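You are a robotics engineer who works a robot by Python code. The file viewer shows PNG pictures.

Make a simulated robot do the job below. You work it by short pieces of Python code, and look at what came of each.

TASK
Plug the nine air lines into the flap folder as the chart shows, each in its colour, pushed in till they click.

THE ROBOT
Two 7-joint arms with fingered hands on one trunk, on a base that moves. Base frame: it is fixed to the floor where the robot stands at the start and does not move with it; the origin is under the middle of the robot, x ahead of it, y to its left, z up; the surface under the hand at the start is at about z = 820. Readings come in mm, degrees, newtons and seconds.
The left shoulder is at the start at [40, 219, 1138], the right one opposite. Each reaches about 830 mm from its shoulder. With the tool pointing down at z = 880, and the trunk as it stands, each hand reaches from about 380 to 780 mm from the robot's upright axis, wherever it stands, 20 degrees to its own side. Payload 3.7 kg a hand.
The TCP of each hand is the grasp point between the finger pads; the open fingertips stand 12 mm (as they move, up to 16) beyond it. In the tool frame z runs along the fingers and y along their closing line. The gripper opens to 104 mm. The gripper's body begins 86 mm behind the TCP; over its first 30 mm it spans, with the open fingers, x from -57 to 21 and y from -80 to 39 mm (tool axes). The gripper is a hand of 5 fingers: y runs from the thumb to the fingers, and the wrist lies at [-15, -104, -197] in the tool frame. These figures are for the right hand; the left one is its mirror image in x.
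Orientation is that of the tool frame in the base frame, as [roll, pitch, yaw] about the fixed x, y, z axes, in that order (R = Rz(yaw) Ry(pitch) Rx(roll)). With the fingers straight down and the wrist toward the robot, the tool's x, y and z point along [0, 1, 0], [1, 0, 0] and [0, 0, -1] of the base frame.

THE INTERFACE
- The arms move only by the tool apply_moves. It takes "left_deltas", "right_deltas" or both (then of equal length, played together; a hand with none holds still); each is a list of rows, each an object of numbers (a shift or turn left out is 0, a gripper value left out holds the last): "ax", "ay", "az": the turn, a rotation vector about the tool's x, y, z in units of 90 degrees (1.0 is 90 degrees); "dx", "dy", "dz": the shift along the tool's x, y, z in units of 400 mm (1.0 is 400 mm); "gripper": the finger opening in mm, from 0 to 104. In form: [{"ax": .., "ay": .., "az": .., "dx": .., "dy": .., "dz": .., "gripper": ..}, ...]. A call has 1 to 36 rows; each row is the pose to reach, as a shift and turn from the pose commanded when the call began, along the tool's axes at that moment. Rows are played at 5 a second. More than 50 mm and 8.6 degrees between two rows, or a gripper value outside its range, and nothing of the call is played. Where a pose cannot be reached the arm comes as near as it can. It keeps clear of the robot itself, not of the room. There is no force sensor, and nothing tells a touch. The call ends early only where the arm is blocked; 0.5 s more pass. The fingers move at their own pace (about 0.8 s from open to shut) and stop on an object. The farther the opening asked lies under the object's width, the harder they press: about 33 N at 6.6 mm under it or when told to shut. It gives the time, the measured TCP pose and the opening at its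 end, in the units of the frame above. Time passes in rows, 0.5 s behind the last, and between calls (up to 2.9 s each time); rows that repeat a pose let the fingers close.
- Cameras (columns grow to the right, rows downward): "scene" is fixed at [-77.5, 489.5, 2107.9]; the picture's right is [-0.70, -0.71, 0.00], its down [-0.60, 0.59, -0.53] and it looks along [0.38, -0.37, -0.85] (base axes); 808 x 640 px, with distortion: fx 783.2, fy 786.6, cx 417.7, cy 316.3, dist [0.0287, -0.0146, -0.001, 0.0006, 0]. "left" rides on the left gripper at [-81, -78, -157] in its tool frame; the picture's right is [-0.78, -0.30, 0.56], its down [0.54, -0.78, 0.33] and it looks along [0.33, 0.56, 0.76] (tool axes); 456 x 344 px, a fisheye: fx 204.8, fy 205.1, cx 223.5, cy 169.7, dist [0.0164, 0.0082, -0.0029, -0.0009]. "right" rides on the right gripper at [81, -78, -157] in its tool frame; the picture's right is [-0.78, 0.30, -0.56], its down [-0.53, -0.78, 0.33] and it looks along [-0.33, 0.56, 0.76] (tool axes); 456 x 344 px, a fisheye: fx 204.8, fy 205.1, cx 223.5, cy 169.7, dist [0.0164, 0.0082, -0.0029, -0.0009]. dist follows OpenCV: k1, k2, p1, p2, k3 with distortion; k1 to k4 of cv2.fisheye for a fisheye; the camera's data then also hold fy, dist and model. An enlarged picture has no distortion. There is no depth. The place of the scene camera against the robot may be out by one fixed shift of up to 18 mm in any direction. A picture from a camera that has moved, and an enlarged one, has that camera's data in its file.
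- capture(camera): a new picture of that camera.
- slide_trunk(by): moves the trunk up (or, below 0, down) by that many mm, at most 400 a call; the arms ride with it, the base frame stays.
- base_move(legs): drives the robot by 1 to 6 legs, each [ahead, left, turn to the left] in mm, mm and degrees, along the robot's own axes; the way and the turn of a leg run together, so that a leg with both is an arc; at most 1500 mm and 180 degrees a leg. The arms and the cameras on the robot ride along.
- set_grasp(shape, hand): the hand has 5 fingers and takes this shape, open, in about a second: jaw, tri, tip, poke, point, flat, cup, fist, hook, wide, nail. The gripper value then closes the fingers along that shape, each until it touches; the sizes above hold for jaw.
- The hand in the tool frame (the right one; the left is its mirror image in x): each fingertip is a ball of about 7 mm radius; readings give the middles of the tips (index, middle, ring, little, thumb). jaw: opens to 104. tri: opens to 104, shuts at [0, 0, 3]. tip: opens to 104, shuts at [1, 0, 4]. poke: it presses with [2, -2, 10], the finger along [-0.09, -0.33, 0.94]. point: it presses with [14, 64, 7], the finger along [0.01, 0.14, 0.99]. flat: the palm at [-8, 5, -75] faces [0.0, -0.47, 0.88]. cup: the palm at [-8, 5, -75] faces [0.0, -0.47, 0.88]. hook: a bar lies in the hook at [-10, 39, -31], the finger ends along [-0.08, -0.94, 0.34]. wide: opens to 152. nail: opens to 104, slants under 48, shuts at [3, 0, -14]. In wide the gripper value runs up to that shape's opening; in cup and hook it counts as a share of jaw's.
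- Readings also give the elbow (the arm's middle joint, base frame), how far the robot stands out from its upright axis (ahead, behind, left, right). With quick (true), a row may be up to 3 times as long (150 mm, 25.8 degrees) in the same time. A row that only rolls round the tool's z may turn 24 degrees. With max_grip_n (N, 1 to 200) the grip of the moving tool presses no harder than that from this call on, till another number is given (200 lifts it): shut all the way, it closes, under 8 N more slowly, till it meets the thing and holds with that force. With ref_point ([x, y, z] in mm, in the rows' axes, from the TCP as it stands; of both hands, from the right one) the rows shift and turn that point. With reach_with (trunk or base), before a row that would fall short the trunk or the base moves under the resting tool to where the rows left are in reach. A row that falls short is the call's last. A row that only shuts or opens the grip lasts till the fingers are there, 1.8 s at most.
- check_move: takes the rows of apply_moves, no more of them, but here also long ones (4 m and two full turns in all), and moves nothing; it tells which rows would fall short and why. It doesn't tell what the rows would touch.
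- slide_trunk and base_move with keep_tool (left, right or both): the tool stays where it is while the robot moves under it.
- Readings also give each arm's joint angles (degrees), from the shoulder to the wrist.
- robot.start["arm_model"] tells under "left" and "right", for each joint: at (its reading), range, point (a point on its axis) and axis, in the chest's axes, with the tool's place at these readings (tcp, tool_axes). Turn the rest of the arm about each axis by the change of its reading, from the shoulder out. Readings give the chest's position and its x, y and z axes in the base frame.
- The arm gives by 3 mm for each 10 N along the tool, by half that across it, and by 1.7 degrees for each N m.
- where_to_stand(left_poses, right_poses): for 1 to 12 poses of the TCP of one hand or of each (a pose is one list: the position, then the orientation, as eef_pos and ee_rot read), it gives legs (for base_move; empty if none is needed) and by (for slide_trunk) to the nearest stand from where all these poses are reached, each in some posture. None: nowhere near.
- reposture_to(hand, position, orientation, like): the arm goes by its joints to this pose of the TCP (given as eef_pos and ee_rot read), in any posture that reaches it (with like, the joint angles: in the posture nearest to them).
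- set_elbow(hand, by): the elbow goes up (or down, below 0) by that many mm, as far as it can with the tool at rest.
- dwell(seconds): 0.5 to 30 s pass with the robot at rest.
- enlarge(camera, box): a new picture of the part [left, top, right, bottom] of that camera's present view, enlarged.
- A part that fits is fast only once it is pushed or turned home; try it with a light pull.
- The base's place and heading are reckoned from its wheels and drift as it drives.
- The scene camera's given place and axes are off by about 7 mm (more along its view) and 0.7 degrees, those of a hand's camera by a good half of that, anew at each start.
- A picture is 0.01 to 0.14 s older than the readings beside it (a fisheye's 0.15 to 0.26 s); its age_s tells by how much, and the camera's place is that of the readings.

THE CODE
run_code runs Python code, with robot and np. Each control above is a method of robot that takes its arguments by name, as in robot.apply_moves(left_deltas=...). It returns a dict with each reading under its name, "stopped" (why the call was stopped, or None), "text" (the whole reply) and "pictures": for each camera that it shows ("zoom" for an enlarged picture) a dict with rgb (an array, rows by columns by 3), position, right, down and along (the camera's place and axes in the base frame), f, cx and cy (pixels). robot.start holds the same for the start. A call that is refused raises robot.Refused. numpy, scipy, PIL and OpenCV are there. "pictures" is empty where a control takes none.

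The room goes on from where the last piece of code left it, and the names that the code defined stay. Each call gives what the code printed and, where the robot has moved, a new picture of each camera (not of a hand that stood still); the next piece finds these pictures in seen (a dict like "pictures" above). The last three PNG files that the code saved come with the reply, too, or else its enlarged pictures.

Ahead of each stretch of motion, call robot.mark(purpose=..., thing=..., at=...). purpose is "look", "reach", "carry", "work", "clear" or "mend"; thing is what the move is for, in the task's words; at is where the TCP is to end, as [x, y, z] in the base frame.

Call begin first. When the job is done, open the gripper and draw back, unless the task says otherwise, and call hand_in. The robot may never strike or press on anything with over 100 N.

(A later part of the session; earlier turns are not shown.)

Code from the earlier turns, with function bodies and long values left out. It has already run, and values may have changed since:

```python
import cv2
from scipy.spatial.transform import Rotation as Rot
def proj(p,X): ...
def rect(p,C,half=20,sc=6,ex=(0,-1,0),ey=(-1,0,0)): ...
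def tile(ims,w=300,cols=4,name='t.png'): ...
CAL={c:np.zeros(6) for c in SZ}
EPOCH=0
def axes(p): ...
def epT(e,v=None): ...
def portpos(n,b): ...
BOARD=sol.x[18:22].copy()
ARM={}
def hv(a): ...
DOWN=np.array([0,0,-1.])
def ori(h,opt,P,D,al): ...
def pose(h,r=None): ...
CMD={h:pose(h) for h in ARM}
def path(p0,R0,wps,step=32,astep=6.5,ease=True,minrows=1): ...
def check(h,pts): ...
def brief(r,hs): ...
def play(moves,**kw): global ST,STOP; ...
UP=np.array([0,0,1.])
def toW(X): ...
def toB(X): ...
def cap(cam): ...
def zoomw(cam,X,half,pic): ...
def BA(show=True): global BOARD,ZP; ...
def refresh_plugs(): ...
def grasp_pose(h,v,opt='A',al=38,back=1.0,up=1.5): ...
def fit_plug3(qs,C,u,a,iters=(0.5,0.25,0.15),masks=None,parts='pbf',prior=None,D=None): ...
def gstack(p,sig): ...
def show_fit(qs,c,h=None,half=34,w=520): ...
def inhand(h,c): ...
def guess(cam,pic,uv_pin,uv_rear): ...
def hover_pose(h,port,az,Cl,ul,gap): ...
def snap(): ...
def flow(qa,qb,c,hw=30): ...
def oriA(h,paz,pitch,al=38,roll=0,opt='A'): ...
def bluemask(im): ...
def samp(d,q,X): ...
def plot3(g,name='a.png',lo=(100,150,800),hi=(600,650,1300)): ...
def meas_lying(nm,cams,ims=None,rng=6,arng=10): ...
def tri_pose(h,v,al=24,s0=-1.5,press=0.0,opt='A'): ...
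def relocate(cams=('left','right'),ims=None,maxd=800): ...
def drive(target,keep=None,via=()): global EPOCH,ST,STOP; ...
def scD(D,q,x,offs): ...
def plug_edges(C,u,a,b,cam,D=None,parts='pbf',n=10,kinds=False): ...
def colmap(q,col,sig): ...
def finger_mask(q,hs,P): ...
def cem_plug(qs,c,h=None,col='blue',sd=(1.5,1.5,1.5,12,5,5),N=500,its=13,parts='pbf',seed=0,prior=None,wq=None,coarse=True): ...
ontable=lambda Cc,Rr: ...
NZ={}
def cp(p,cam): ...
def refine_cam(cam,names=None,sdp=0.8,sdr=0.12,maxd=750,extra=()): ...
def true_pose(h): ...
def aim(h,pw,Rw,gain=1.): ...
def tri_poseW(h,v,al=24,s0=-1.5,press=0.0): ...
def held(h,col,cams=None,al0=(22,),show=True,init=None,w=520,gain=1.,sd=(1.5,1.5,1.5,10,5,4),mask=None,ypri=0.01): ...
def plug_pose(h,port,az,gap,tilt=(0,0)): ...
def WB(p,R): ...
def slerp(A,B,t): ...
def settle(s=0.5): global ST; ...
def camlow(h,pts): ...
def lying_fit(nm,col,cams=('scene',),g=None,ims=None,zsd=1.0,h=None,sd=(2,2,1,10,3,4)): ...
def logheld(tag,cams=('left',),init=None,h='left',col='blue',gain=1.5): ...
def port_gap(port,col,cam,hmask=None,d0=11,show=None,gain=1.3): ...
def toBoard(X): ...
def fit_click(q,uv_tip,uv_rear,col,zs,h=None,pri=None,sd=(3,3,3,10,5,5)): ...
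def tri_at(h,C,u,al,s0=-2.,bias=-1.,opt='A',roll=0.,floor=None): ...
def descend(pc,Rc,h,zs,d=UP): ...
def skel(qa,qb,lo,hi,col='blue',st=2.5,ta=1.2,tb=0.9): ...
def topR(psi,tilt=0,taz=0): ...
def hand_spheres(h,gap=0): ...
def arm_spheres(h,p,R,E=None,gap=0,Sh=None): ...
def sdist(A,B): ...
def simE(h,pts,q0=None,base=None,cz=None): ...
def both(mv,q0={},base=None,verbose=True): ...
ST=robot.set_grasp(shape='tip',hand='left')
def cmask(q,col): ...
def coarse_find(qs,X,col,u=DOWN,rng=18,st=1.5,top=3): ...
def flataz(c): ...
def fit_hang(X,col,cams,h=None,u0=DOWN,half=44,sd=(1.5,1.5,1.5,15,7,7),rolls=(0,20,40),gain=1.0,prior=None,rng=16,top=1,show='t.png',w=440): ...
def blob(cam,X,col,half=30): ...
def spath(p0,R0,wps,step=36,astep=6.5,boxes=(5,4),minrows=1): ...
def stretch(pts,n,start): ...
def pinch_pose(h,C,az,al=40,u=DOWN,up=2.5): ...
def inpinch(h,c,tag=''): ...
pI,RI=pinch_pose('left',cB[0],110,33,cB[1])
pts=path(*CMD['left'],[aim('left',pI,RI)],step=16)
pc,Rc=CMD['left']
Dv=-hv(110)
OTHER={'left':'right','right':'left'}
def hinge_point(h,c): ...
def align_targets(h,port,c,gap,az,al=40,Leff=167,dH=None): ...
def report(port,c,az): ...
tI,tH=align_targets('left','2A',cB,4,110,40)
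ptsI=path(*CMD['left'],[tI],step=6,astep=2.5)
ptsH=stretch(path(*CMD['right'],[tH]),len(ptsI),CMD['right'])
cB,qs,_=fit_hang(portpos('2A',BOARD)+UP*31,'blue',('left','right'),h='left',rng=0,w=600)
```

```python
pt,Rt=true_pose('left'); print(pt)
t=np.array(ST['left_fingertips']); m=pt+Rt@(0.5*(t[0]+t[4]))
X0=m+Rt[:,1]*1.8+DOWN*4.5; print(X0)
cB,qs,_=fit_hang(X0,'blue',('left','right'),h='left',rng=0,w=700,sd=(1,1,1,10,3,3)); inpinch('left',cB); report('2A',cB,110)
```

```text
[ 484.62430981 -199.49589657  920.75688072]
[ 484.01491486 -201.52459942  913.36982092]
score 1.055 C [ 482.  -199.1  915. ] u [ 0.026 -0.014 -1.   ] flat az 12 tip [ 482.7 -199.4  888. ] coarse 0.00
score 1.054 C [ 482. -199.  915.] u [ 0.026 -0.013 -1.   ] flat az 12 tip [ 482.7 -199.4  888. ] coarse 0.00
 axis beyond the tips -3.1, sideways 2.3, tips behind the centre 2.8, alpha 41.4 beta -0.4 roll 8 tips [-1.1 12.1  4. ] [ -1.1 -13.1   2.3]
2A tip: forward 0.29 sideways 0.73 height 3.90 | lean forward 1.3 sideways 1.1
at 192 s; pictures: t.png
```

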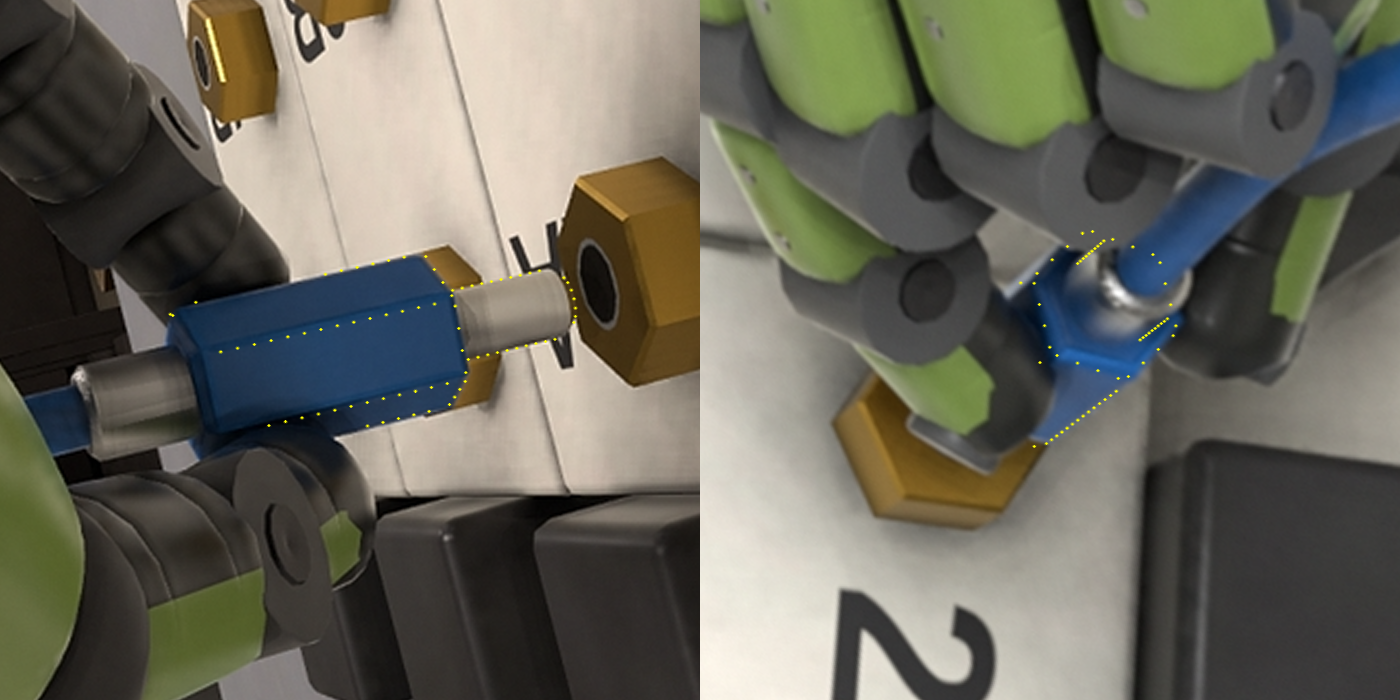

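```python
for h in ARM:
    r=robot.capture(camera=h); pic=r['pictures'][h]; pT,RT=pose(h)
    print(h,(RT.T@(pic['position']-pT)).round(2),(RT.T@axes(pic)).round(4).T.tolist())
    p0=robot.start['pictures'][h]; pT0,RT0=pose(h,robot.start); print(' start',(RT0.T@(p0['position']-pT0)).round(2),(RT0.T@axes(p0)).round(4).T.tolist())
print([k for k in r], r['text'])
print(robot.start['text'][:1500])
```

```text
left [ -80.76  -76.01 -159.83] [[-0.7756, -0.2963, 0.5575], [0.5356, -0.7763, 0.3324], [0.3343, 0.5564, 0.7607]]
 start [ -80.93  -78.96 -158.36] [[-0.7745, -0.2982, 0.5579], [0.5376, -0.7751, 0.332], [0.3335, 0.557, 0.7606]]
right [  81.49  -79.46 -156.57] [[-0.7755, 0.2966, -0.5572], [-0.5351, -0.7772, 0.3311], [-0.3348, 0.555, 0.7615]]
 start [  79.1   -77.87 -155.76] [[-0.7764, 0.297, -0.5557], [-0.5349, -0.7769, 0.3322], [-0.3332, 0.5551, 0.7622]]
['stopped', 'text', 'taken', 'pictures'] taken
time: 0.0
left_eef_pos: [425.5, -28.7, 1121.8]
left_ee_rot: [-179.9, 0.0, 90.2]
left_finger_gap: 103.8
left_shape: jaw
left_fingertips: [[-6.2, 57.4, 2.9], [10.9, 59.3, 3.6], [27.3, 60.6, 0.0], [43.1, 56.7, -18.7], [-0.3, -59.0, 1.9]]
left_joint angles: [103.0, 11.1, -68.1, 104.5, 70.0, -111.0, 85.1]
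left_elbow: [344.2, 261.8, 1215.2]
right_eef_pos: [392.3, -396.5, 1094.5]
right_ee_rot: [-179.9, 0.0, 90.0]
right_finger_gap: 103.7
right_shape: jaw
right_fingertips: [[6.4, 58.1, 2.8], [-11.7, 59.1, 3.6], [-28.2, 58.6, 0.3], [-42.1, 57.2, -19.0], [-0.8, -58.6, 2.2]]
right_joint angles: [41.7, 73.6, 1.6, 118.2, 78.3, -103.2, 27.2]
right_elbow: [116.2, -522.4, 1086.5]
trunk travel left (down, up): [-375.0, 96.0]
robot x, y, heading: [0.6, -1.3, -0.0]
stands out: [502.0, 360.0, 321.0, 599.0]
chest position: [3.0, -0.7, 1137.5]
chest axes: [[1.0, 0.0, -0.0015], [0.0, 1.0, 0.002], [0.0015, -0.002, 1.0]]
at 192 s; pictures: none, as the robot has not moved
```

```python
def cam_in_tool(h):
    s=1 if h=='right' else -1
    A=np.array([[-0.7755,0.2970*s,-0.5571*s],[-0.5358*s,-0.7764,0.3319],[-0.334*s,0.556,0.7613]]).T
    U,_,V=np.linalg.svd(A); A=U@V
    return np.array([81.*s,-78,-157])+A@CAL[h][:3],A@Rot.from_rotvec(CAL[h][3:],degrees=True).as_matrix()
def true_pose(h):
    q=cp(cap(h),h); t,A=cam_in_tool(h); R=axes(q)@A.T; return q['position']-R@t,R
TIPM={'left':np.array([0,0,3.5]),'right':np.array([0,0,3.5])}
def inpinch(h,c,tag=''):
    pt,Rt=true_pose(h); sx=1 if h=='right' else -1; Cl=Rt.T@(c[0]-pt); ul=Rt.T@c[1]
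    d=Cl-TIPM[h]; n=np.cross(ul,[0,1,0])*sx; n/=np.linalg.norm(n)
    print(tag,'axis beyond the tips %.1f, sideways %.1f, tips behind the centre %.1f, alpha %.1f beta %.1f'%(d@n,d[1]-(d@ul)*ul[1],d@ul,np.degrees(np.arctan2(ul[2],sx*ul[0])),np.degrees(np.arcsin(ul[1]))),'roll %.0f'%((np.degrees(np.arctan2(c[2]@np.cross(c[1],Rt[:,1]),c[2]@Rt[:,1]))%60)-30))
    return Cl,ul
def hinge_point(h,c):
    pt,Rt=true_pose(h); m=pt+Rt@TIPM[h]; s=(c[0]-m)@c[1]
    return c[0]-s*c[1],s,pt,Rt
inpinch('left',cB); print(true_pose('left')[0],toW(CMD['left'][0]))
# look at the fingertips against the model, in both cameras
pt,Rt=true_pose('left'); ims=[]
for q in qs:
    im=q['rgb'].copy()
    for cen,r_ in(([0,12.6,4],7),([0,-13,3],8.2)):
        Xc=pt+Rt@cen; v=Xc-q['position']; v/=np.linalg.norm(v); a=np.cross(v,UP); a/=np.linalg.norm(a); b=np.cross(v,a)
        for uv in proj(q,[Xc+r_*(np.cos(t)*a+np.sin(t)*b) for t in np.linspace(0,6.28,30)]): cv2.circle(im,tuple((uv*16).astype(int)),12,(255,255,0),-1,cv2.LINE_AA,4)
    ims.append(np.clip(im*1.5,0,255).astype(np.uint8))
tile(ims,700,2)
```

```text
axis beyond the tips -2.1, sideways 0.3, tips behind the centre 5.5, alpha 41.4 beta -0.4 roll 8
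[ 481.94601741 -198.30411568  922.82226088] [ 484.86498335 -196.73704198  920.70799127]
at 192 s; pictures: t.png
```

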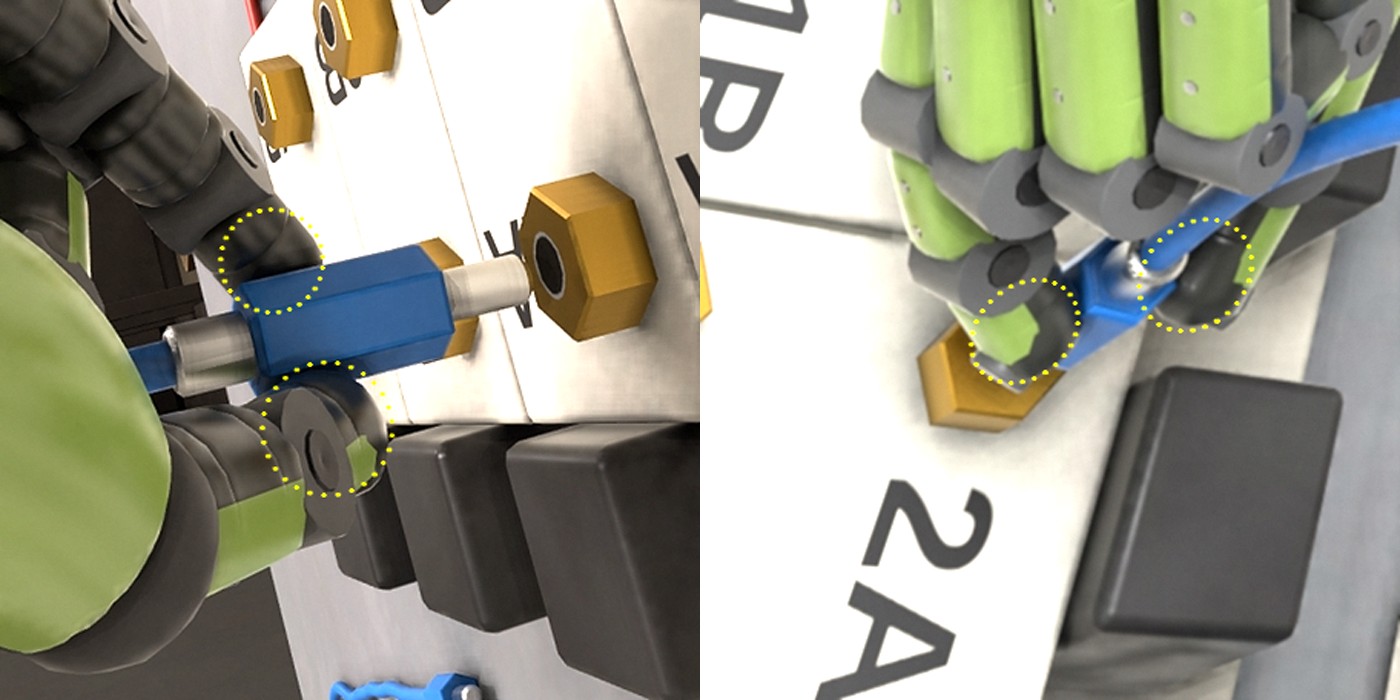

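```python
def shift_both(h,ds,gI=0,withH=True,gH=None,**kw):
    Re,_=epT(EPOCH); H=OTHER[h]; mv={h:([(CMD[h][0]+Re.T@d,CMD[h][1]) for d in ds],gI)}
    if withH: mv[H]=([(CMD[H][0]+Re.T@d,CMD[H][1]) for d in ds],gH)
    return play(mv,**kw)
e=report('2A',cB,110); lat=-np.r_[e[:2],0]
robot.mark(purpose='work',thing='blue plug into 2A',at=(CMD['left'][0]+lat-UP*22).tolist())
r=shift_both('left',[lat-UP*1.5,lat-UP*4,lat-UP*7,lat-UP*10]); settle(0.5)
refine_cam('left'); ims=[]; port_gap('2A','blue','left','left',d0=6,show=ims); print(true_pose('left')[0])
q=zoomw('right',portpos('2A',BOARD)+UP*12,30,cap('right'))[1]; tile(ims+[q['rgb']],600,2)
```

```text
2A tip: forward 0.29 sideways 0.73 height 3.90 | lean forward 1.3 sideways 1.1
t 193.5 stopped None
left [ 483.8 -196.7  912.7] err [-2.   0.4  2. ] [ 0.1 -0.2 -0.4] gap 13.6 tips [-1.3, 11.5, 3.0] [-1.1, -13.1, 2.3] q [78, 11, -79, 40, 134, -71, -146] elbow [306.1, 157.6, 1076.5] cz 1136.8
right [ 487.8 -200.7 1146.8] err [ 0.2 -2.  -1.3] [ 0.1 -0.1 -0.1] gap 0.0 tips [4.9, -12.9, -4.5] [-5.1, 7.0, -4.6] q [93, 15, -51, 43, 109, -84, -60] elbow [167.0, -369.2, 1170.0] cz 1136.8
left pose fix [ 0.91 -2.1   0.34 -0.02 -0.04  0.  ] sd [0.19 0.24 0.29 0.06 0.1  0.04] ports ['P', '1A', '1B', '2B', '3B'] rms 0.03
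2A left barrel front over port 9.44 tilt [ 1.  -4.1] score 1.46 [np.float64(9.4), np.float64(9.4), np.float64(9.4), np.float64(9.4)]
[ 481.60244278 -198.47971499  913.46205315]
at 194 s; pictures: scene, right, left, t.png
```

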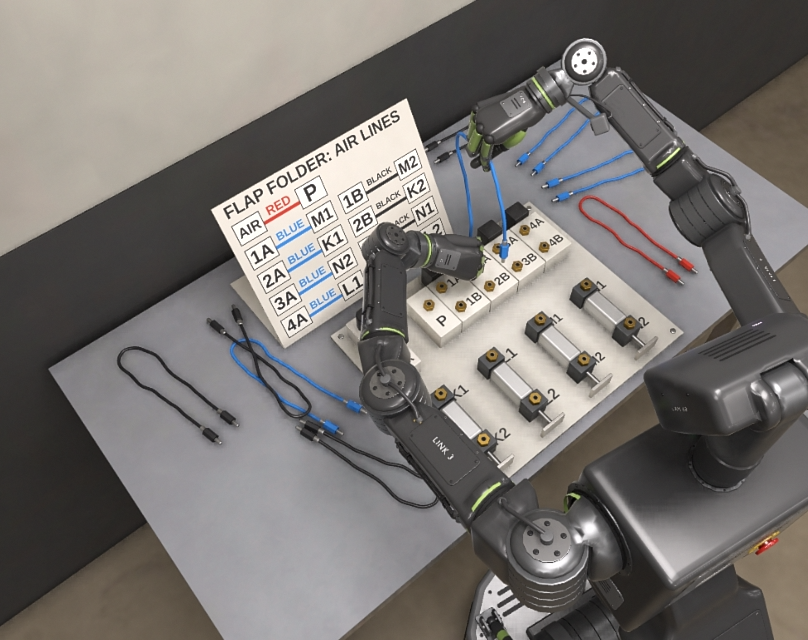

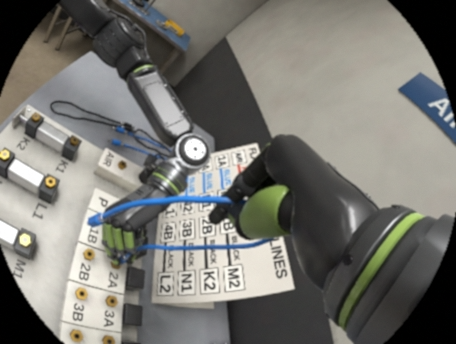

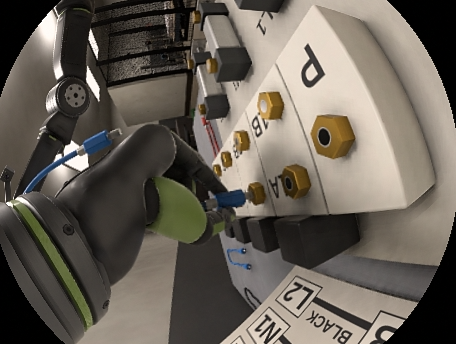

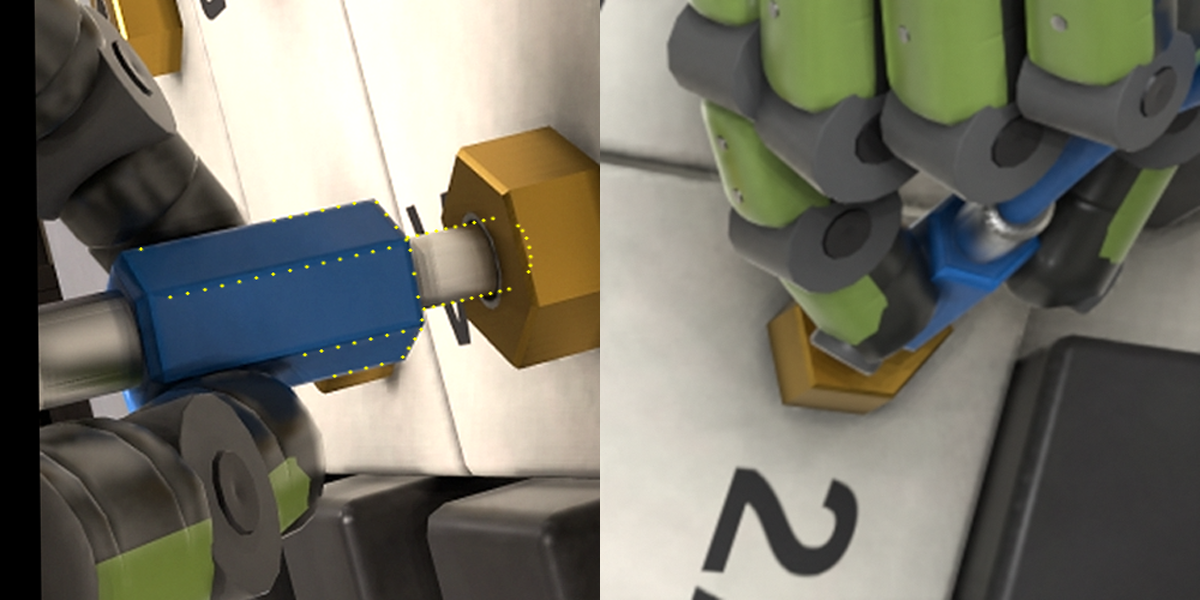

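```python
Dv=-hv(110); z0=true_pose('left')[0][2]
robot.mark(purpose='work',thing='press blue plug home in 2A',at=(CMD['left'][0]-UP*16).tolist())
PUSH0=CMD['left']
ds=[UP*0]+[-UP*z+Dv*0.33*max(z-6,0) for z in(3,7,11,14,16.5)]
r=play({'left':([(CMD['left'][0]+d,CMD['left'][1]) for d in ds],0)},max_grip_n=200)
refine_cam('left'); ims=[]; port_gap('2A','blue','left','left',d0=12,show=ims); print(true_pose('left')[0],z0)
q=zoomw('right',portpos('2A',BOARD)+UP*12,30,cap('right'))[1]; tile(ims+[q['rgb']],600,2)
```

```text
t 195.6 stopped None
left [ 484.7 -203.9  905. ] err [-2.3 -3.6 10.8] [-0.5  0.  -0.4] gap 10.5 tips [-1.5, 10.1, 2.7] [5.5, -4.8, -0.8] q [77, 8, -78, 36, 134, -72, -149] elbow [301.6, 150.8, 1071.6] cz 1137.8
left pose fix [-0.26  0.1   0.51  0.02  0.02 -0.  ] sd [0.19 0.25 0.29 0.09 0.1  0.06] ports ['P', '1A', '1B', '2B'] rms 0.03
2A left barrel front over port 7.73 tilt [ 8.4 -2.8] score 1.27 [np.float64(7.7), np.float64(7.7), np.float64(7.4), np.float64(8.1)]
[ 481.24218844 -203.65464185  907.36666778] 913.4620531508464
at 196 s; pictures: scene, left, t.png
```

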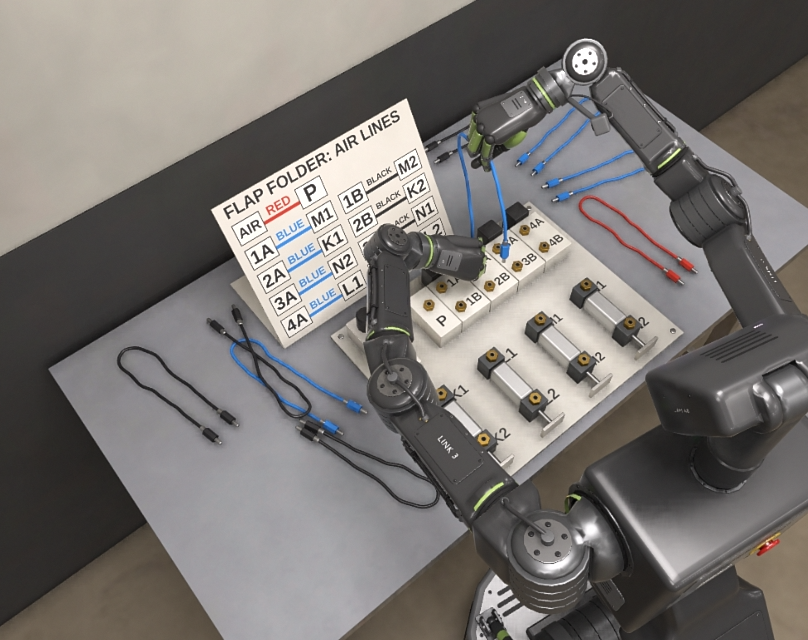

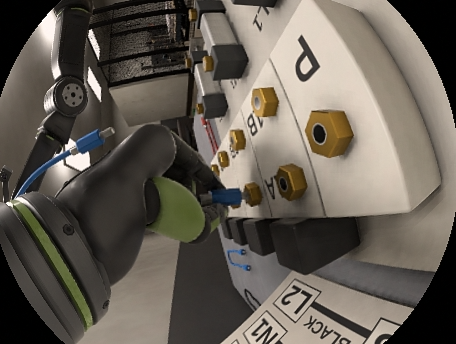

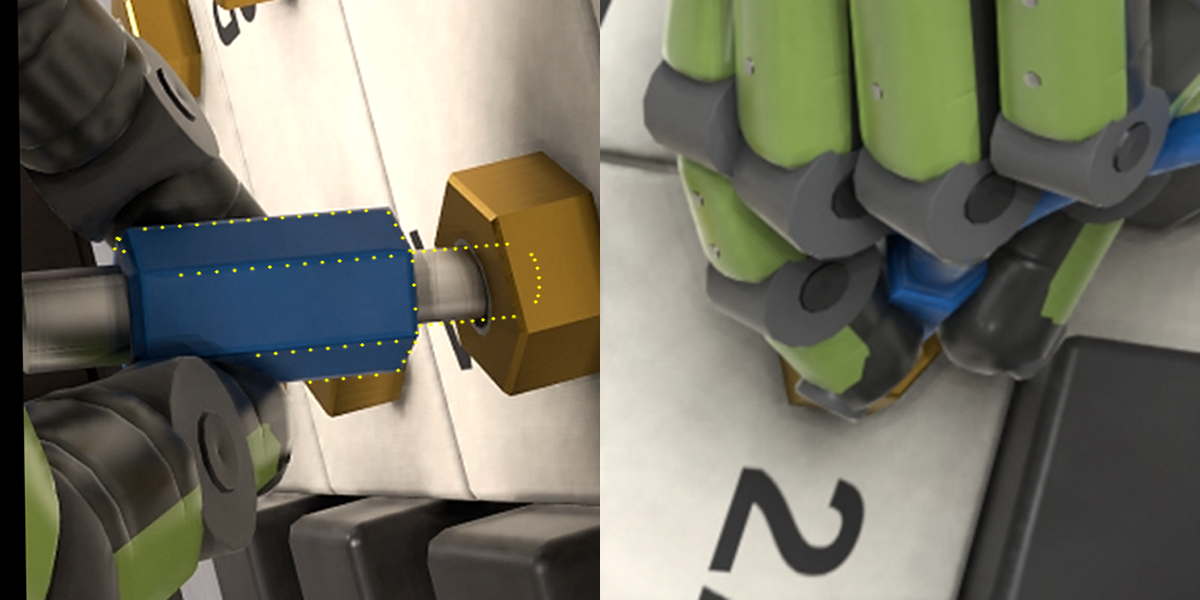

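```python
pc,Rc=CMD['left']; tgt=PUSH0[0]-2.3*Dv-UP*3
pts=[(pc+UP*5,Rc),(pc+UP*10-Dv*1.5,Rc),(tgt,Rc),(tgt,Rc)]
robot.mark(purpose='mend',thing='blue plug in 2A (grip anew)',at=tgt.tolist())
r=play({'left':(pts,24)}); settle(0.5)
refine_cam('left'); K=portpos('2A',BOARD)
cB,qs,_=fit_hang(K+UP*21,'blue',('left','right'),h='left',rng=0,w=600,sd=(2,1,1,10,3,3)); inpinch('left',cB); report('2A',cB,110); print(ST['left_fingertips'])
```

```text
t 196.9 stopped None
left [ 483.8 -195.7  909.6] err [-1.2 -0.8  1.9] [ 0.2 -0.  -0.2] gap 23.6 tips [-0.9, 19.7, 3.5] [-1.1, -21.3, 1.8] q [77, 11, -78, 42, 132, -71, -146] elbow [308.5, 163.7, 1071.9] cz 1137.8
left pose fix [ 0.61 -1.   -0.99  0.03 -0.01  0.02] sd [0.2  0.27 0.32 0.09 0.1  0.07] ports ['P', '1A', '1B', '2B'] rms 0.05
score 1.186 C [ 480.7 -202.   903.9] u [ 0.045  0.021 -0.999] flat az 9 tip [ 481.9 -201.5  876.9] coarse 0.00
score 1.184 C [ 480.7 -202.   903.9] u [ 0.045  0.022 -0.999] flat az 9 tip [ 481.9 -201.4  876.9] coarse 0.00
 axis beyond the tips 3.3, sideways 2.7, tips behind the centre 4.1, alpha 39.8 beta -2.1 roll 11
2A tip: forward 1.92 sideways -0.70 height -7.22 | lean forward -0.3 sideways 2.9
[[0.6, 18.9, 3.6], [8.8, -4.0, -46.9], [25.3, -7.3, -55.0], [36.2, -7.9, -61.3], [-0.7, -20.3, 2.5]]
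at 198 s; pictures: scene, left, t.png
```

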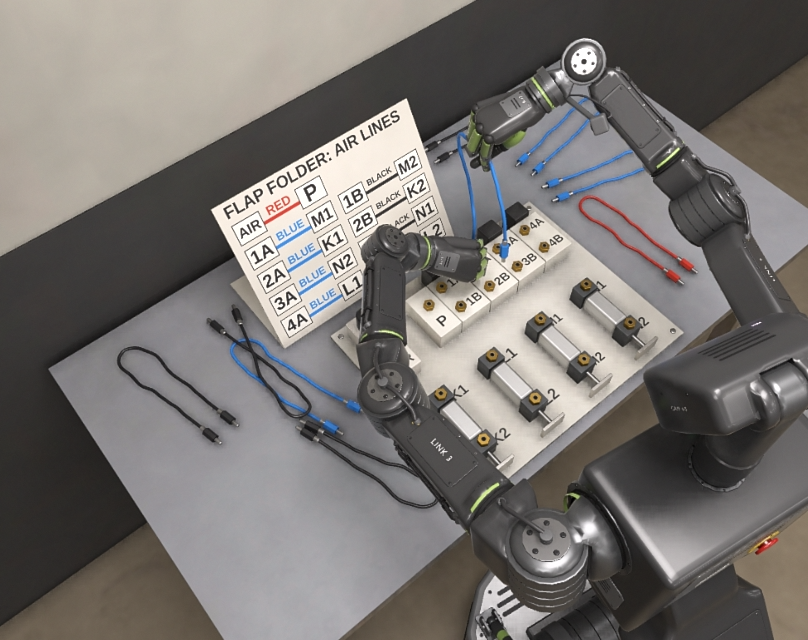

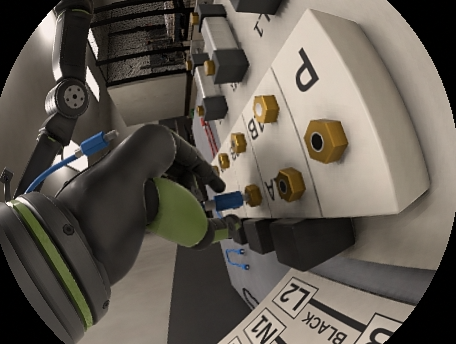

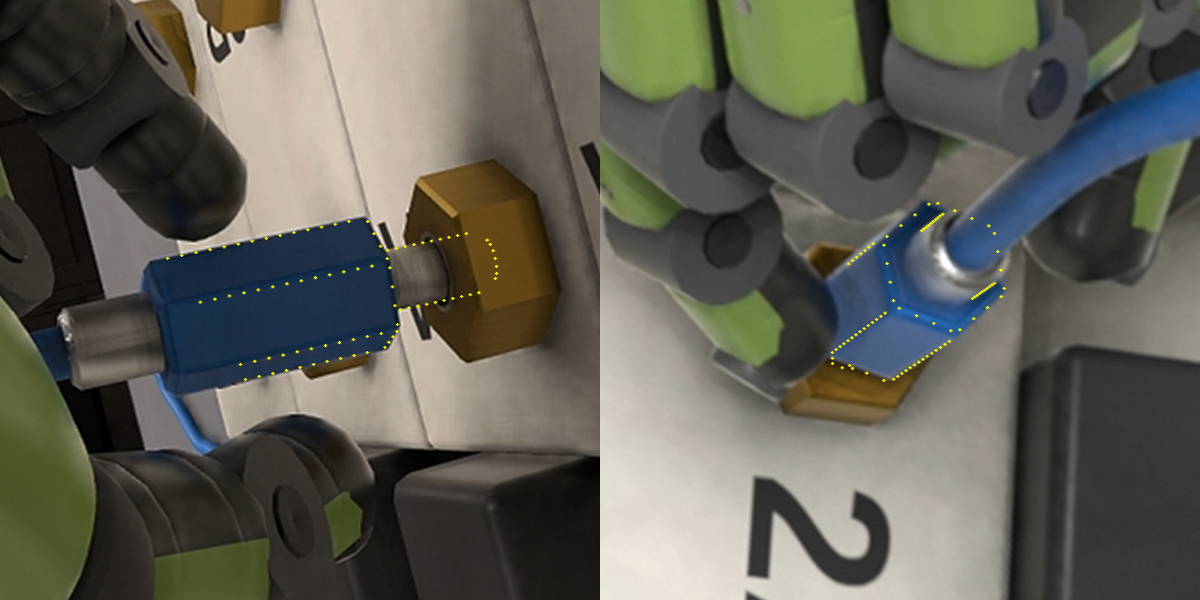

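```python
def refine(cams=('left','right'),**k):
    for c in cams:
        pic=cap(c)
        if (c,tuple(np.round(pic['position'],2)),EPOCH) not in NZ: refine_cam(c,**k)
refine()
cB,qs,_=fit_hang(K+UP*20,'blue',('left','right'),h='left',rng=0,w=600,sd=(2,1,1,10,3,3)); inpinch('left',cB); report('2A',cB,110); print(K,true_pose('left')[0])
c1,_,_=fit_hang(K+UP*20,'blue',('left',),h='left',rng=0,w=600,sd=(2,1,1,10,3,3),show=None); report('2A',c1,110)
```

```text
right pose fix [-0.02  0.83  1.03  0.09 -0.01 -0.03] sd [0.33 0.28 0.2  0.04 0.04 0.01] ports ['AIR', 'K1', 'K2', '2B', 'L1', 'L2', '3A', '3B', 'M1', '4A', '4B'] rms 0.05
score 1.186 C [ 480.9 -200.5  904.3] u [ 0.045  0.03  -0.999] flat az 8 tip [ 482.1 -199.7  877.3] coarse 0.00
score 1.179 C [ 480.9 -200.4  904.2] u [ 0.043  0.036 -0.998] flat az 8 tip [ 482.  -199.5  877.3] coarse 0.00
 axis beyond the tips 1.9, sideways 2.0, tips behind the centre 3.8, alpha 39.4 beta -2.3 roll 12
2A tip: forward 0.34 sideways 0.06 height -6.82 | lean forward -0.7 sideways 3.0
[ 481.90864384 -199.41929107  884.10949073] [ 480.93517181 -195.6361435   910.38511559]
score 1.274 C [ 480.6 -203.6  903.4] u [ 0.036 -0.054 -0.998] flat az 10 tip [ 481.6 -205.1  876.4] coarse 0.00
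score 1.256 C [ 480.8 -202.5  903.7] u [ 0.009 -0.236 -0.972] flat az 10 tip [ 481.  -208.9  877.5] coarse 0.00
2A tip: forward 5.22 sideways -2.24 height -7.69 | lean forward 3.6 sideways 0.9
at 198 s; pictures: t.png
```

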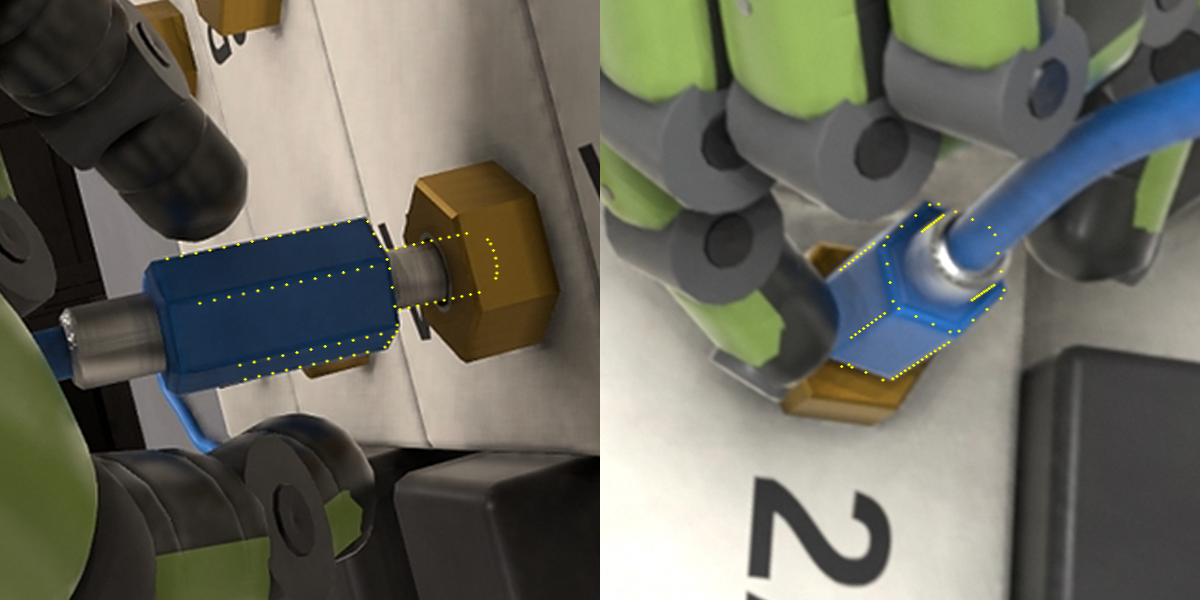

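```python
Rn=ori('left','A',DOWN,-hv(104),40); Xh=np.array([K[0],K[1],cB[0][2]+4])+0.3*Dv
tI=aim('left',Xh-Rn@TIPM['left'],Rn); print(tI[0]-CMD['left'][0]); both({'left':[tI,(tI[0]-UP*11,tI[1])]})
robot.mark(purpose='work',thing='press blue plug home in 2A',at=(tI[0]-UP*11).tolist())
r=play({'left':([tI,tI],[20,8.5])}); settle(0.5); refine()
cB,qs,ims=fit_hang(K+UP*20,'blue',('left','right'),h='left',rng=0,w=600,sd=(2,1,1,10,3,3)); inpinch('left',cB); report('2A',cB,104); print(ST['left_fingertips'],ST['left_finger_gap'])
```

```text
[ 0.43195696 -1.46221708  0.12006234]
left 2 rows; min margin -99 end -99 jump 26 q [80, -1, -78, 16, 135, -86, -159] elbow [ 292.  100. 1085.]
  arms gap 125 at row 0 spheres [21, 0] end 136
t 199.5 stopped None
left [ 484.9 -199.6  909. ] err [-0.5 -3.2  1.2] [-0.1 -0.1 -0.2] gap 9.5 tips [-2.2, 10.7, 4.6] [-1.2, -11.4, 2.0] q [79, 3, -76, 23, 134, -83, -156] elbow [295.2, 120.3, 1081.7] cz 1137.8
left pose fix [ 0.24 -2.35 -0.25  0.07 -0.04 -0.06] sd [0.23 0.29 0.31 0.09 0.1  0.07] ports ['P', '1A', '1B', '2B'] rms 0.09
right pose fix [-0.08  1.01  0.95  0.08 -0.01 -0.03] sd [0.33 0.28 0.2  0.04 0.04 0.01] ports ['AIR', 'K1', 'K2', '2B', 'L1', 'L2', '3A', '3B', 'M1', '4A', '4B'] rms 0.05
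score 0.965 C [ 481.7 -198.4  904.1] u [-0.033 -0.059 -0.998] flat az 10 tip [ 480.9 -199.9  877.2] coarse 0.00
score 0.964 C [ 481.7 -198.3  904.1] u [-0.032 -0.059 -0.998] flat az 10 tip [ 480.9 -199.9  877.2] coarse 0.00
 axis beyond the tips -1.1, sideways 0.7, tips behind the centre 4.0, alpha 42.5 beta 2.4 roll 4
2A tip: forward 0.25 sideways -1.15 height -6.93 | lean forward 2.8 sideways -2.6
[[-1.9, 11.2, 4.4], [9.6, -3.4, -58.6], [25.5, -4.6, -64.8], [35.8, -7.1, -70.7], [0.1, -12.8, 3.2]] 9.6
at 201 s; pictures: scene, left, t.png
```

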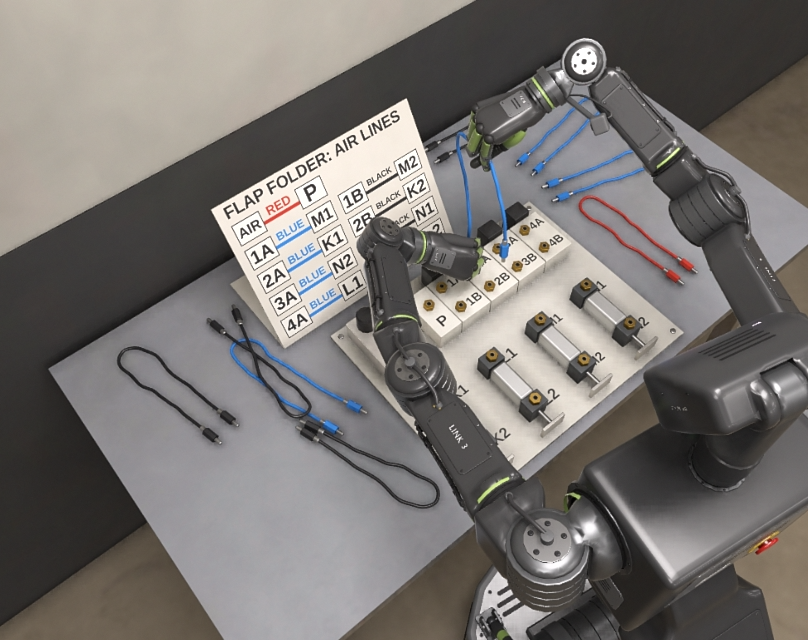

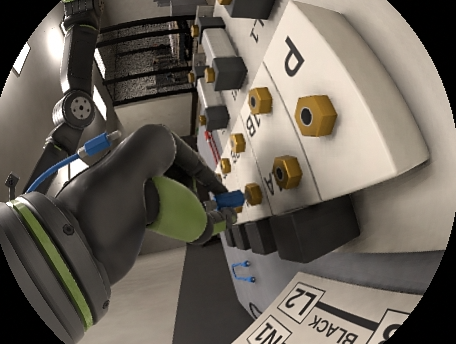

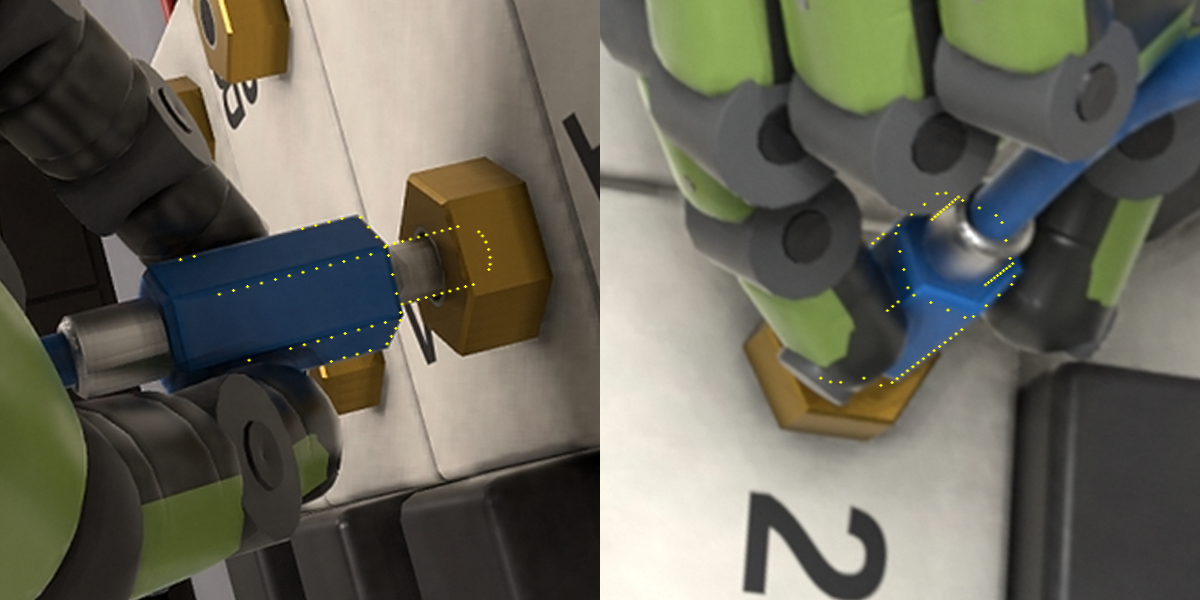

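```python
pts=[(CMD['left'][0]-UP*z-Dv*0.05*z,CMD['left'][1]) for z in(3,6,9,11.5)]
check('left',pts)
```

```text
every row is in reach
left fingertips at the last pose, as now bent (base frame): [[474.0, -201.0, 894.0], [478.0, -161.0, 939.0], [482.0, -164.0, 956.0], [484.0, -167.0, 968.0], [497.0, -195.0, 896.0]]
at 201 s; pictures: scene
```

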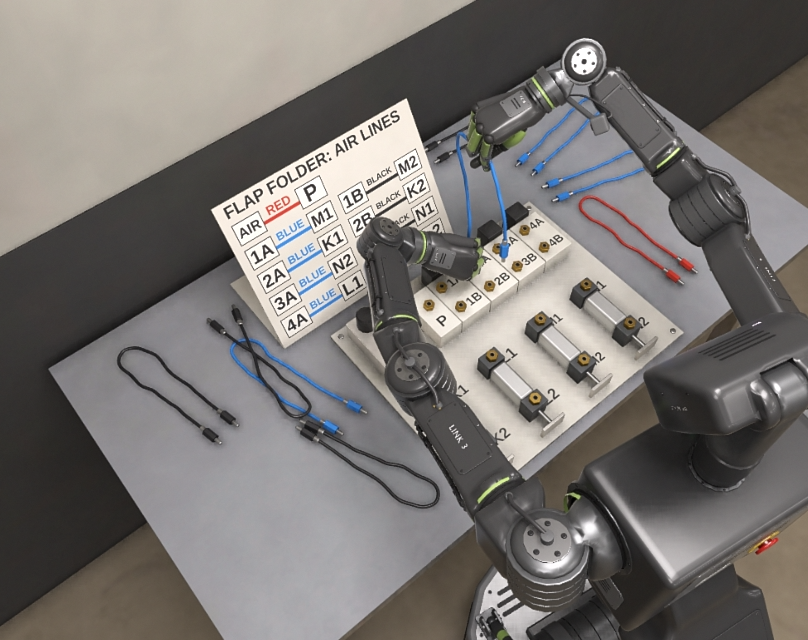

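```python
PUSH0=CMD['left']; z0=true_pose('left')[0]
pts=[(CMD['left'][0]-UP*z,CMD['left'][1]) for z in(3,6,9,11.5)]
r=play({'left':(pts,None)})
refine(); print('hand moved',(true_pose('left')[0]-z0).round(1))
cB,qs,ims=fit_hang(K+UP*17,'blue',('left','right'),h='left',rng=0,w=600,sd=(2.5,1,1,10,3,3)); inpinch('left',cB); report('2A',cB,104); print(ST['left_fingertips'],ST['left_finger_gap'])
```

```text
t 202.1 stopped None
left [ 486.4 -198.9  901. ] err [ 1.  -2.5  4.7] [-0.3 -0.  -0.2] gap 9.4 tips [-1.9, 11.2, 4.4] [1.6, -13.5, 2.5] q [78, 1, -76, 20, 133, -84, -158] elbow [295.5, 108.8, 1077.8] cz 1138.8
left pose fix [ 0.21 -0.98  0.12 -0.03  0.01  0.  ] sd [0.22 0.27 0.28 0.08 0.1  0.06] ports ['P', '1A', '1B', '2B'] rms 0.03
right pose fix [ 0.81  0.57  0.73  0.   -0.05  0.02] sd [0.35 0.29 0.24 0.04 0.05 0.02] ports ['AIR', 'K1', 'K2', '2B', 'L1', 'L2', '3A', '3B', 'M1', '4B'] rms 0.07
hand moved [ 0.3 -3.  -8.8]
score 0.921 C [ 482.9 -197.8  903.9] u [-0.062 -0.08  -0.995] flat az 10 tip [ 481.2 -199.9  877. ] coarse 0.00
score 0.919 C [ 482.9 -197.8  903.9] u [-0.062 -0.083 -0.995] flat az 10 tip [ 481.2 -200.1  877. ] coarse 0.00
 axis beyond the tips -3.9, sideways -0.5, tips behind the centre -4.9, alpha 43.1 beta 4.4 roll 4
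2A tip: forward 0.34 sideways -0.80 height -7.08 | lean forward 3.6 sideways -4.5
[[-1.9, 11.2, 4.4], [9.6, -3.8, -51.1], [25.5, -6.3, -59.5], [36.1, -7.0, -65.1], [1.6, -13.5, 2.5]] 9.4
at 202 s; pictures: scene, left, t.png
```

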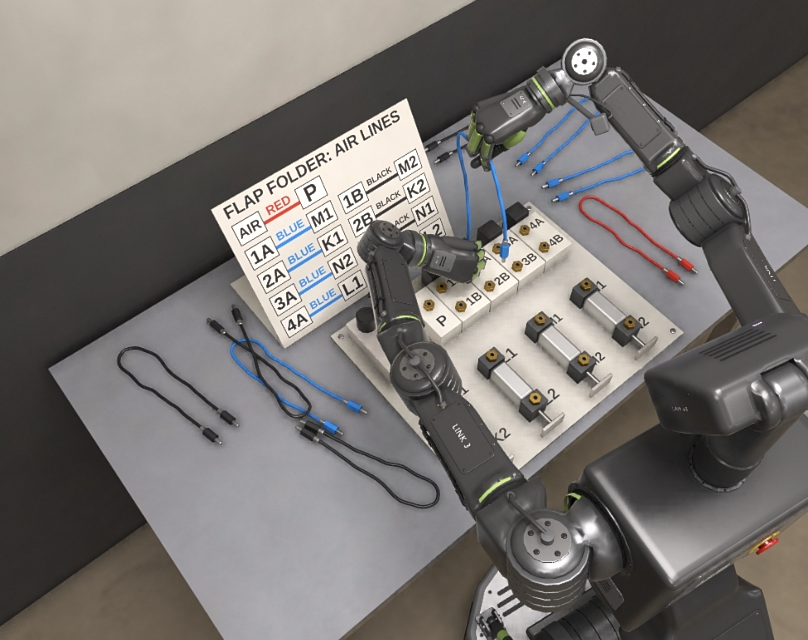

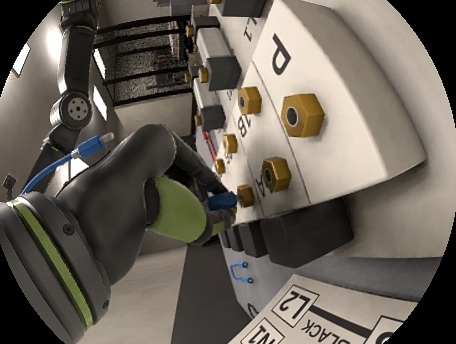

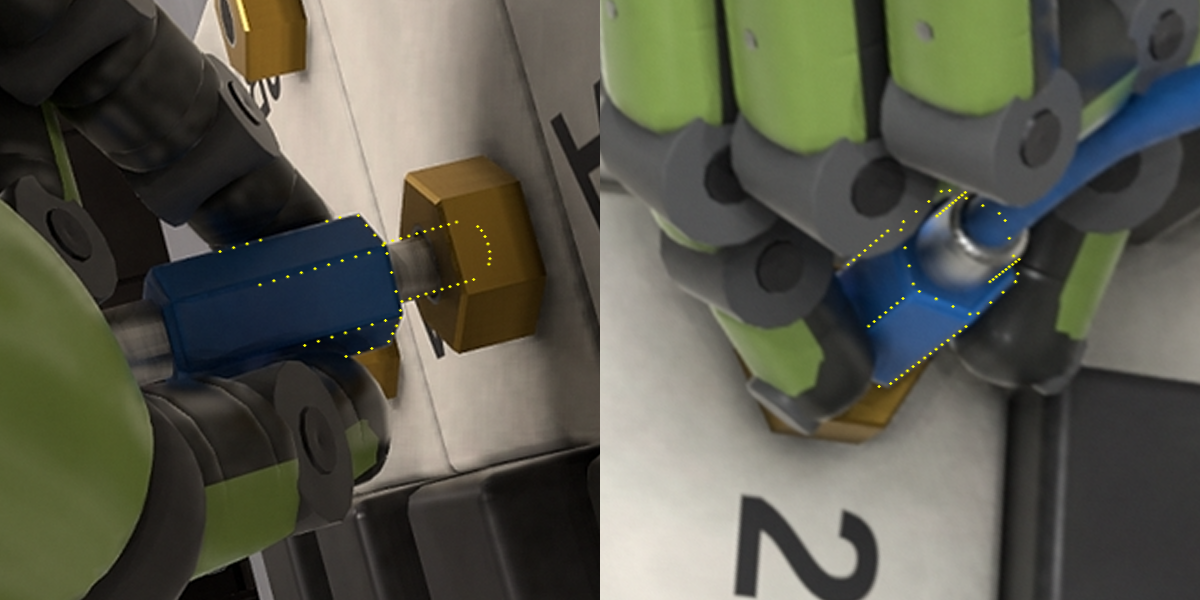

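```python
pt,Rt=true_pose('left'); qs=[zoomw(c,pt+Rt@[0,0,3],26,cap(c))[1] for c in('left','right')]
t=np.array(ST['left_fingertips']); ims=[]
for q in qs:
    v=pt-q['position']; v/=np.linalg.norm(v); ex=q['right']-(q['right']@v)*v; ex/=np.linalg.norm(ex); ey=np.cross(v,ex); cen=pt+Rt@[0,0,3]; sc=14
    im,_=rect(q,cen,26,sc,ex,ey); im=np.clip(im*1.8,0,255).astype(np.uint8).copy()
    def px(X):
        D=np.atleast_2d(X)-q['position']; D=q['position']+D*(((cen-q['position'])@v)/(D@v))[:,None]-cen
        return np.c_[D@ex,D@ey]*sc+(im.shape[0]-1)/2
    for c_,r_ in((t[0],7),(t[4],8.2)):
        Xc=pt+Rt@c_
        for uv in px([Xc+r_*(np.cos(a)*ex+np.sin(a)*ey) for a in np.linspace(0,6.28,36)]+[Xc]): cv2.circle(im,tuple((uv*16).astype(int)),18,(255,255,0),-1,cv2.LINE_AA,4)
    a=px([cen,cen+5*Dv,cen+5*UP]).astype(int); cv2.line(im,tuple(a[0]),tuple(a[1]),(255,0,0),1); cv2.line(im,tuple(a[0]),tuple(a[2]),(0,255,0),1)
    ims.append(im)
tile(ims,728,2)
```

```text
at 202 s; pictures: t.png
```

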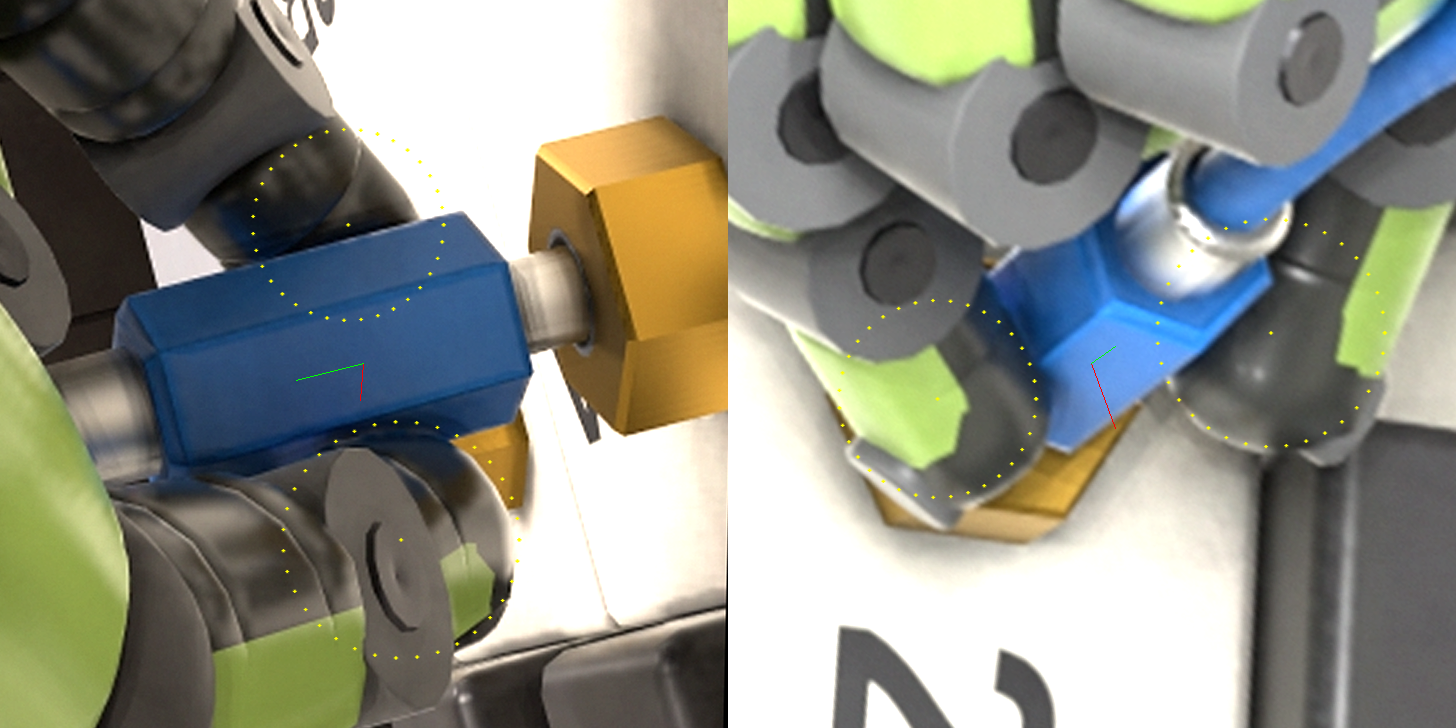

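```python
TIPM['left']=np.array([0.3,-0.3,4.0])
Rn=ori('left','A',DOWN,-hv(106),40); Xh=np.array([K[0],K[1],924.0])+0.2*Dv
tI=(PUSH0[0]+(Xh-Rn@TIPM['left']-z0),Rot.from_rotvec([0,0,np.radians(2)]).as_matrix()@PUSH0[1]); tI=(tI[0]-1.0*Dv*0,tI[1]); pc,Rc=CMD['left']; print(tI[0]-PUSH0[0])
pts=[(pc+UP*3,Rc),(pc+UP*8-Dv*1,Rc),(0.5*(pc+UP*8+tI[0]),slerp(Rc,tI[1],.5)),tI]
robot.mark(purpose='mend',thing='blue plug in 2A (tips onto its shoulder)',at=tI[0].tolist())
r=play({'left':(pts,19)}); settle(0.5); refine()
cB,qs,ims=fit_hang(K+UP*20,'blue',('left','right'),h='left',rng=0,w=600,sd=(2,1,1,10,3,3)); inpinch('left',cB); report('2A',cB,106); print(ST['left_fingertips'],ST['left_finger_gap'])
pt,Rt=true_pose('left'); print('pinch point - port',(pt+Rt@TIPM['left']-K).round(1))
```

```text
[-1.32591055 -0.15530596 16.01460721]
t 204.1 stopped None
left [ 482.1 -197.7  925.3] err [-2.  -1.2  1.5] [ 0.1  0.  -0. ] gap 18.7 tips [-0.1, 17.5, 3.9] [-0.1, -17.8, 3.0] q [79, 8, -76, 35, 132, -78, -148] elbow [304.6, 144.5, 1080.6] cz 1137.6
left pose fix [ 0.21 -1.16 -0.07  0.05  0.   -0.04] sd [0.21 0.22 0.31 0.07 0.1  0.04] ports ['P', '1A', '1B', '2B', '3B'] rms 0.05
right pose fix [ 0.85  1.26  0.45 -0.08 -0.08 -0.02] sd [0.35 0.3  0.24 0.05 0.05 0.02] ports ['AIR', 'K1', 'K2', '2B', 'L1', 'L2', '3A', '3B', 'M1', '4B'] rms 0.08
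score 1.127 C [ 482.8 -198.4  903.7] u [-0.028 -0.034 -0.999] flat az 9 tip [ 482.  -199.3  876.7] coarse 0.00
score 1.104 C [ 482.8 -198.3  903.8] u [-0.026 -0.027 -0.999] flat az 10 tip [ 482.1 -199.   876.8] coarse 0.00
 axis beyond the tips -2.9, sideways -4.3, tips behind the centre 19.7, alpha 41.4 beta 1.9 roll 8
2A tip: forward -0.10 sideways 0.13 height -7.36 | lean forward 1.4 sideways -2.1
[[-0.1, 17.5, 3.9], [8.3, -4.6, -46.7], [25.2, -6.8, -55.7], [35.7, -8.0, -61.8], [-0.1, -17.8, 3.0]] 18.7
pinch point - port [-1.9 -2.3 39.6]
at 205 s; pictures: scene, left, t.png
```

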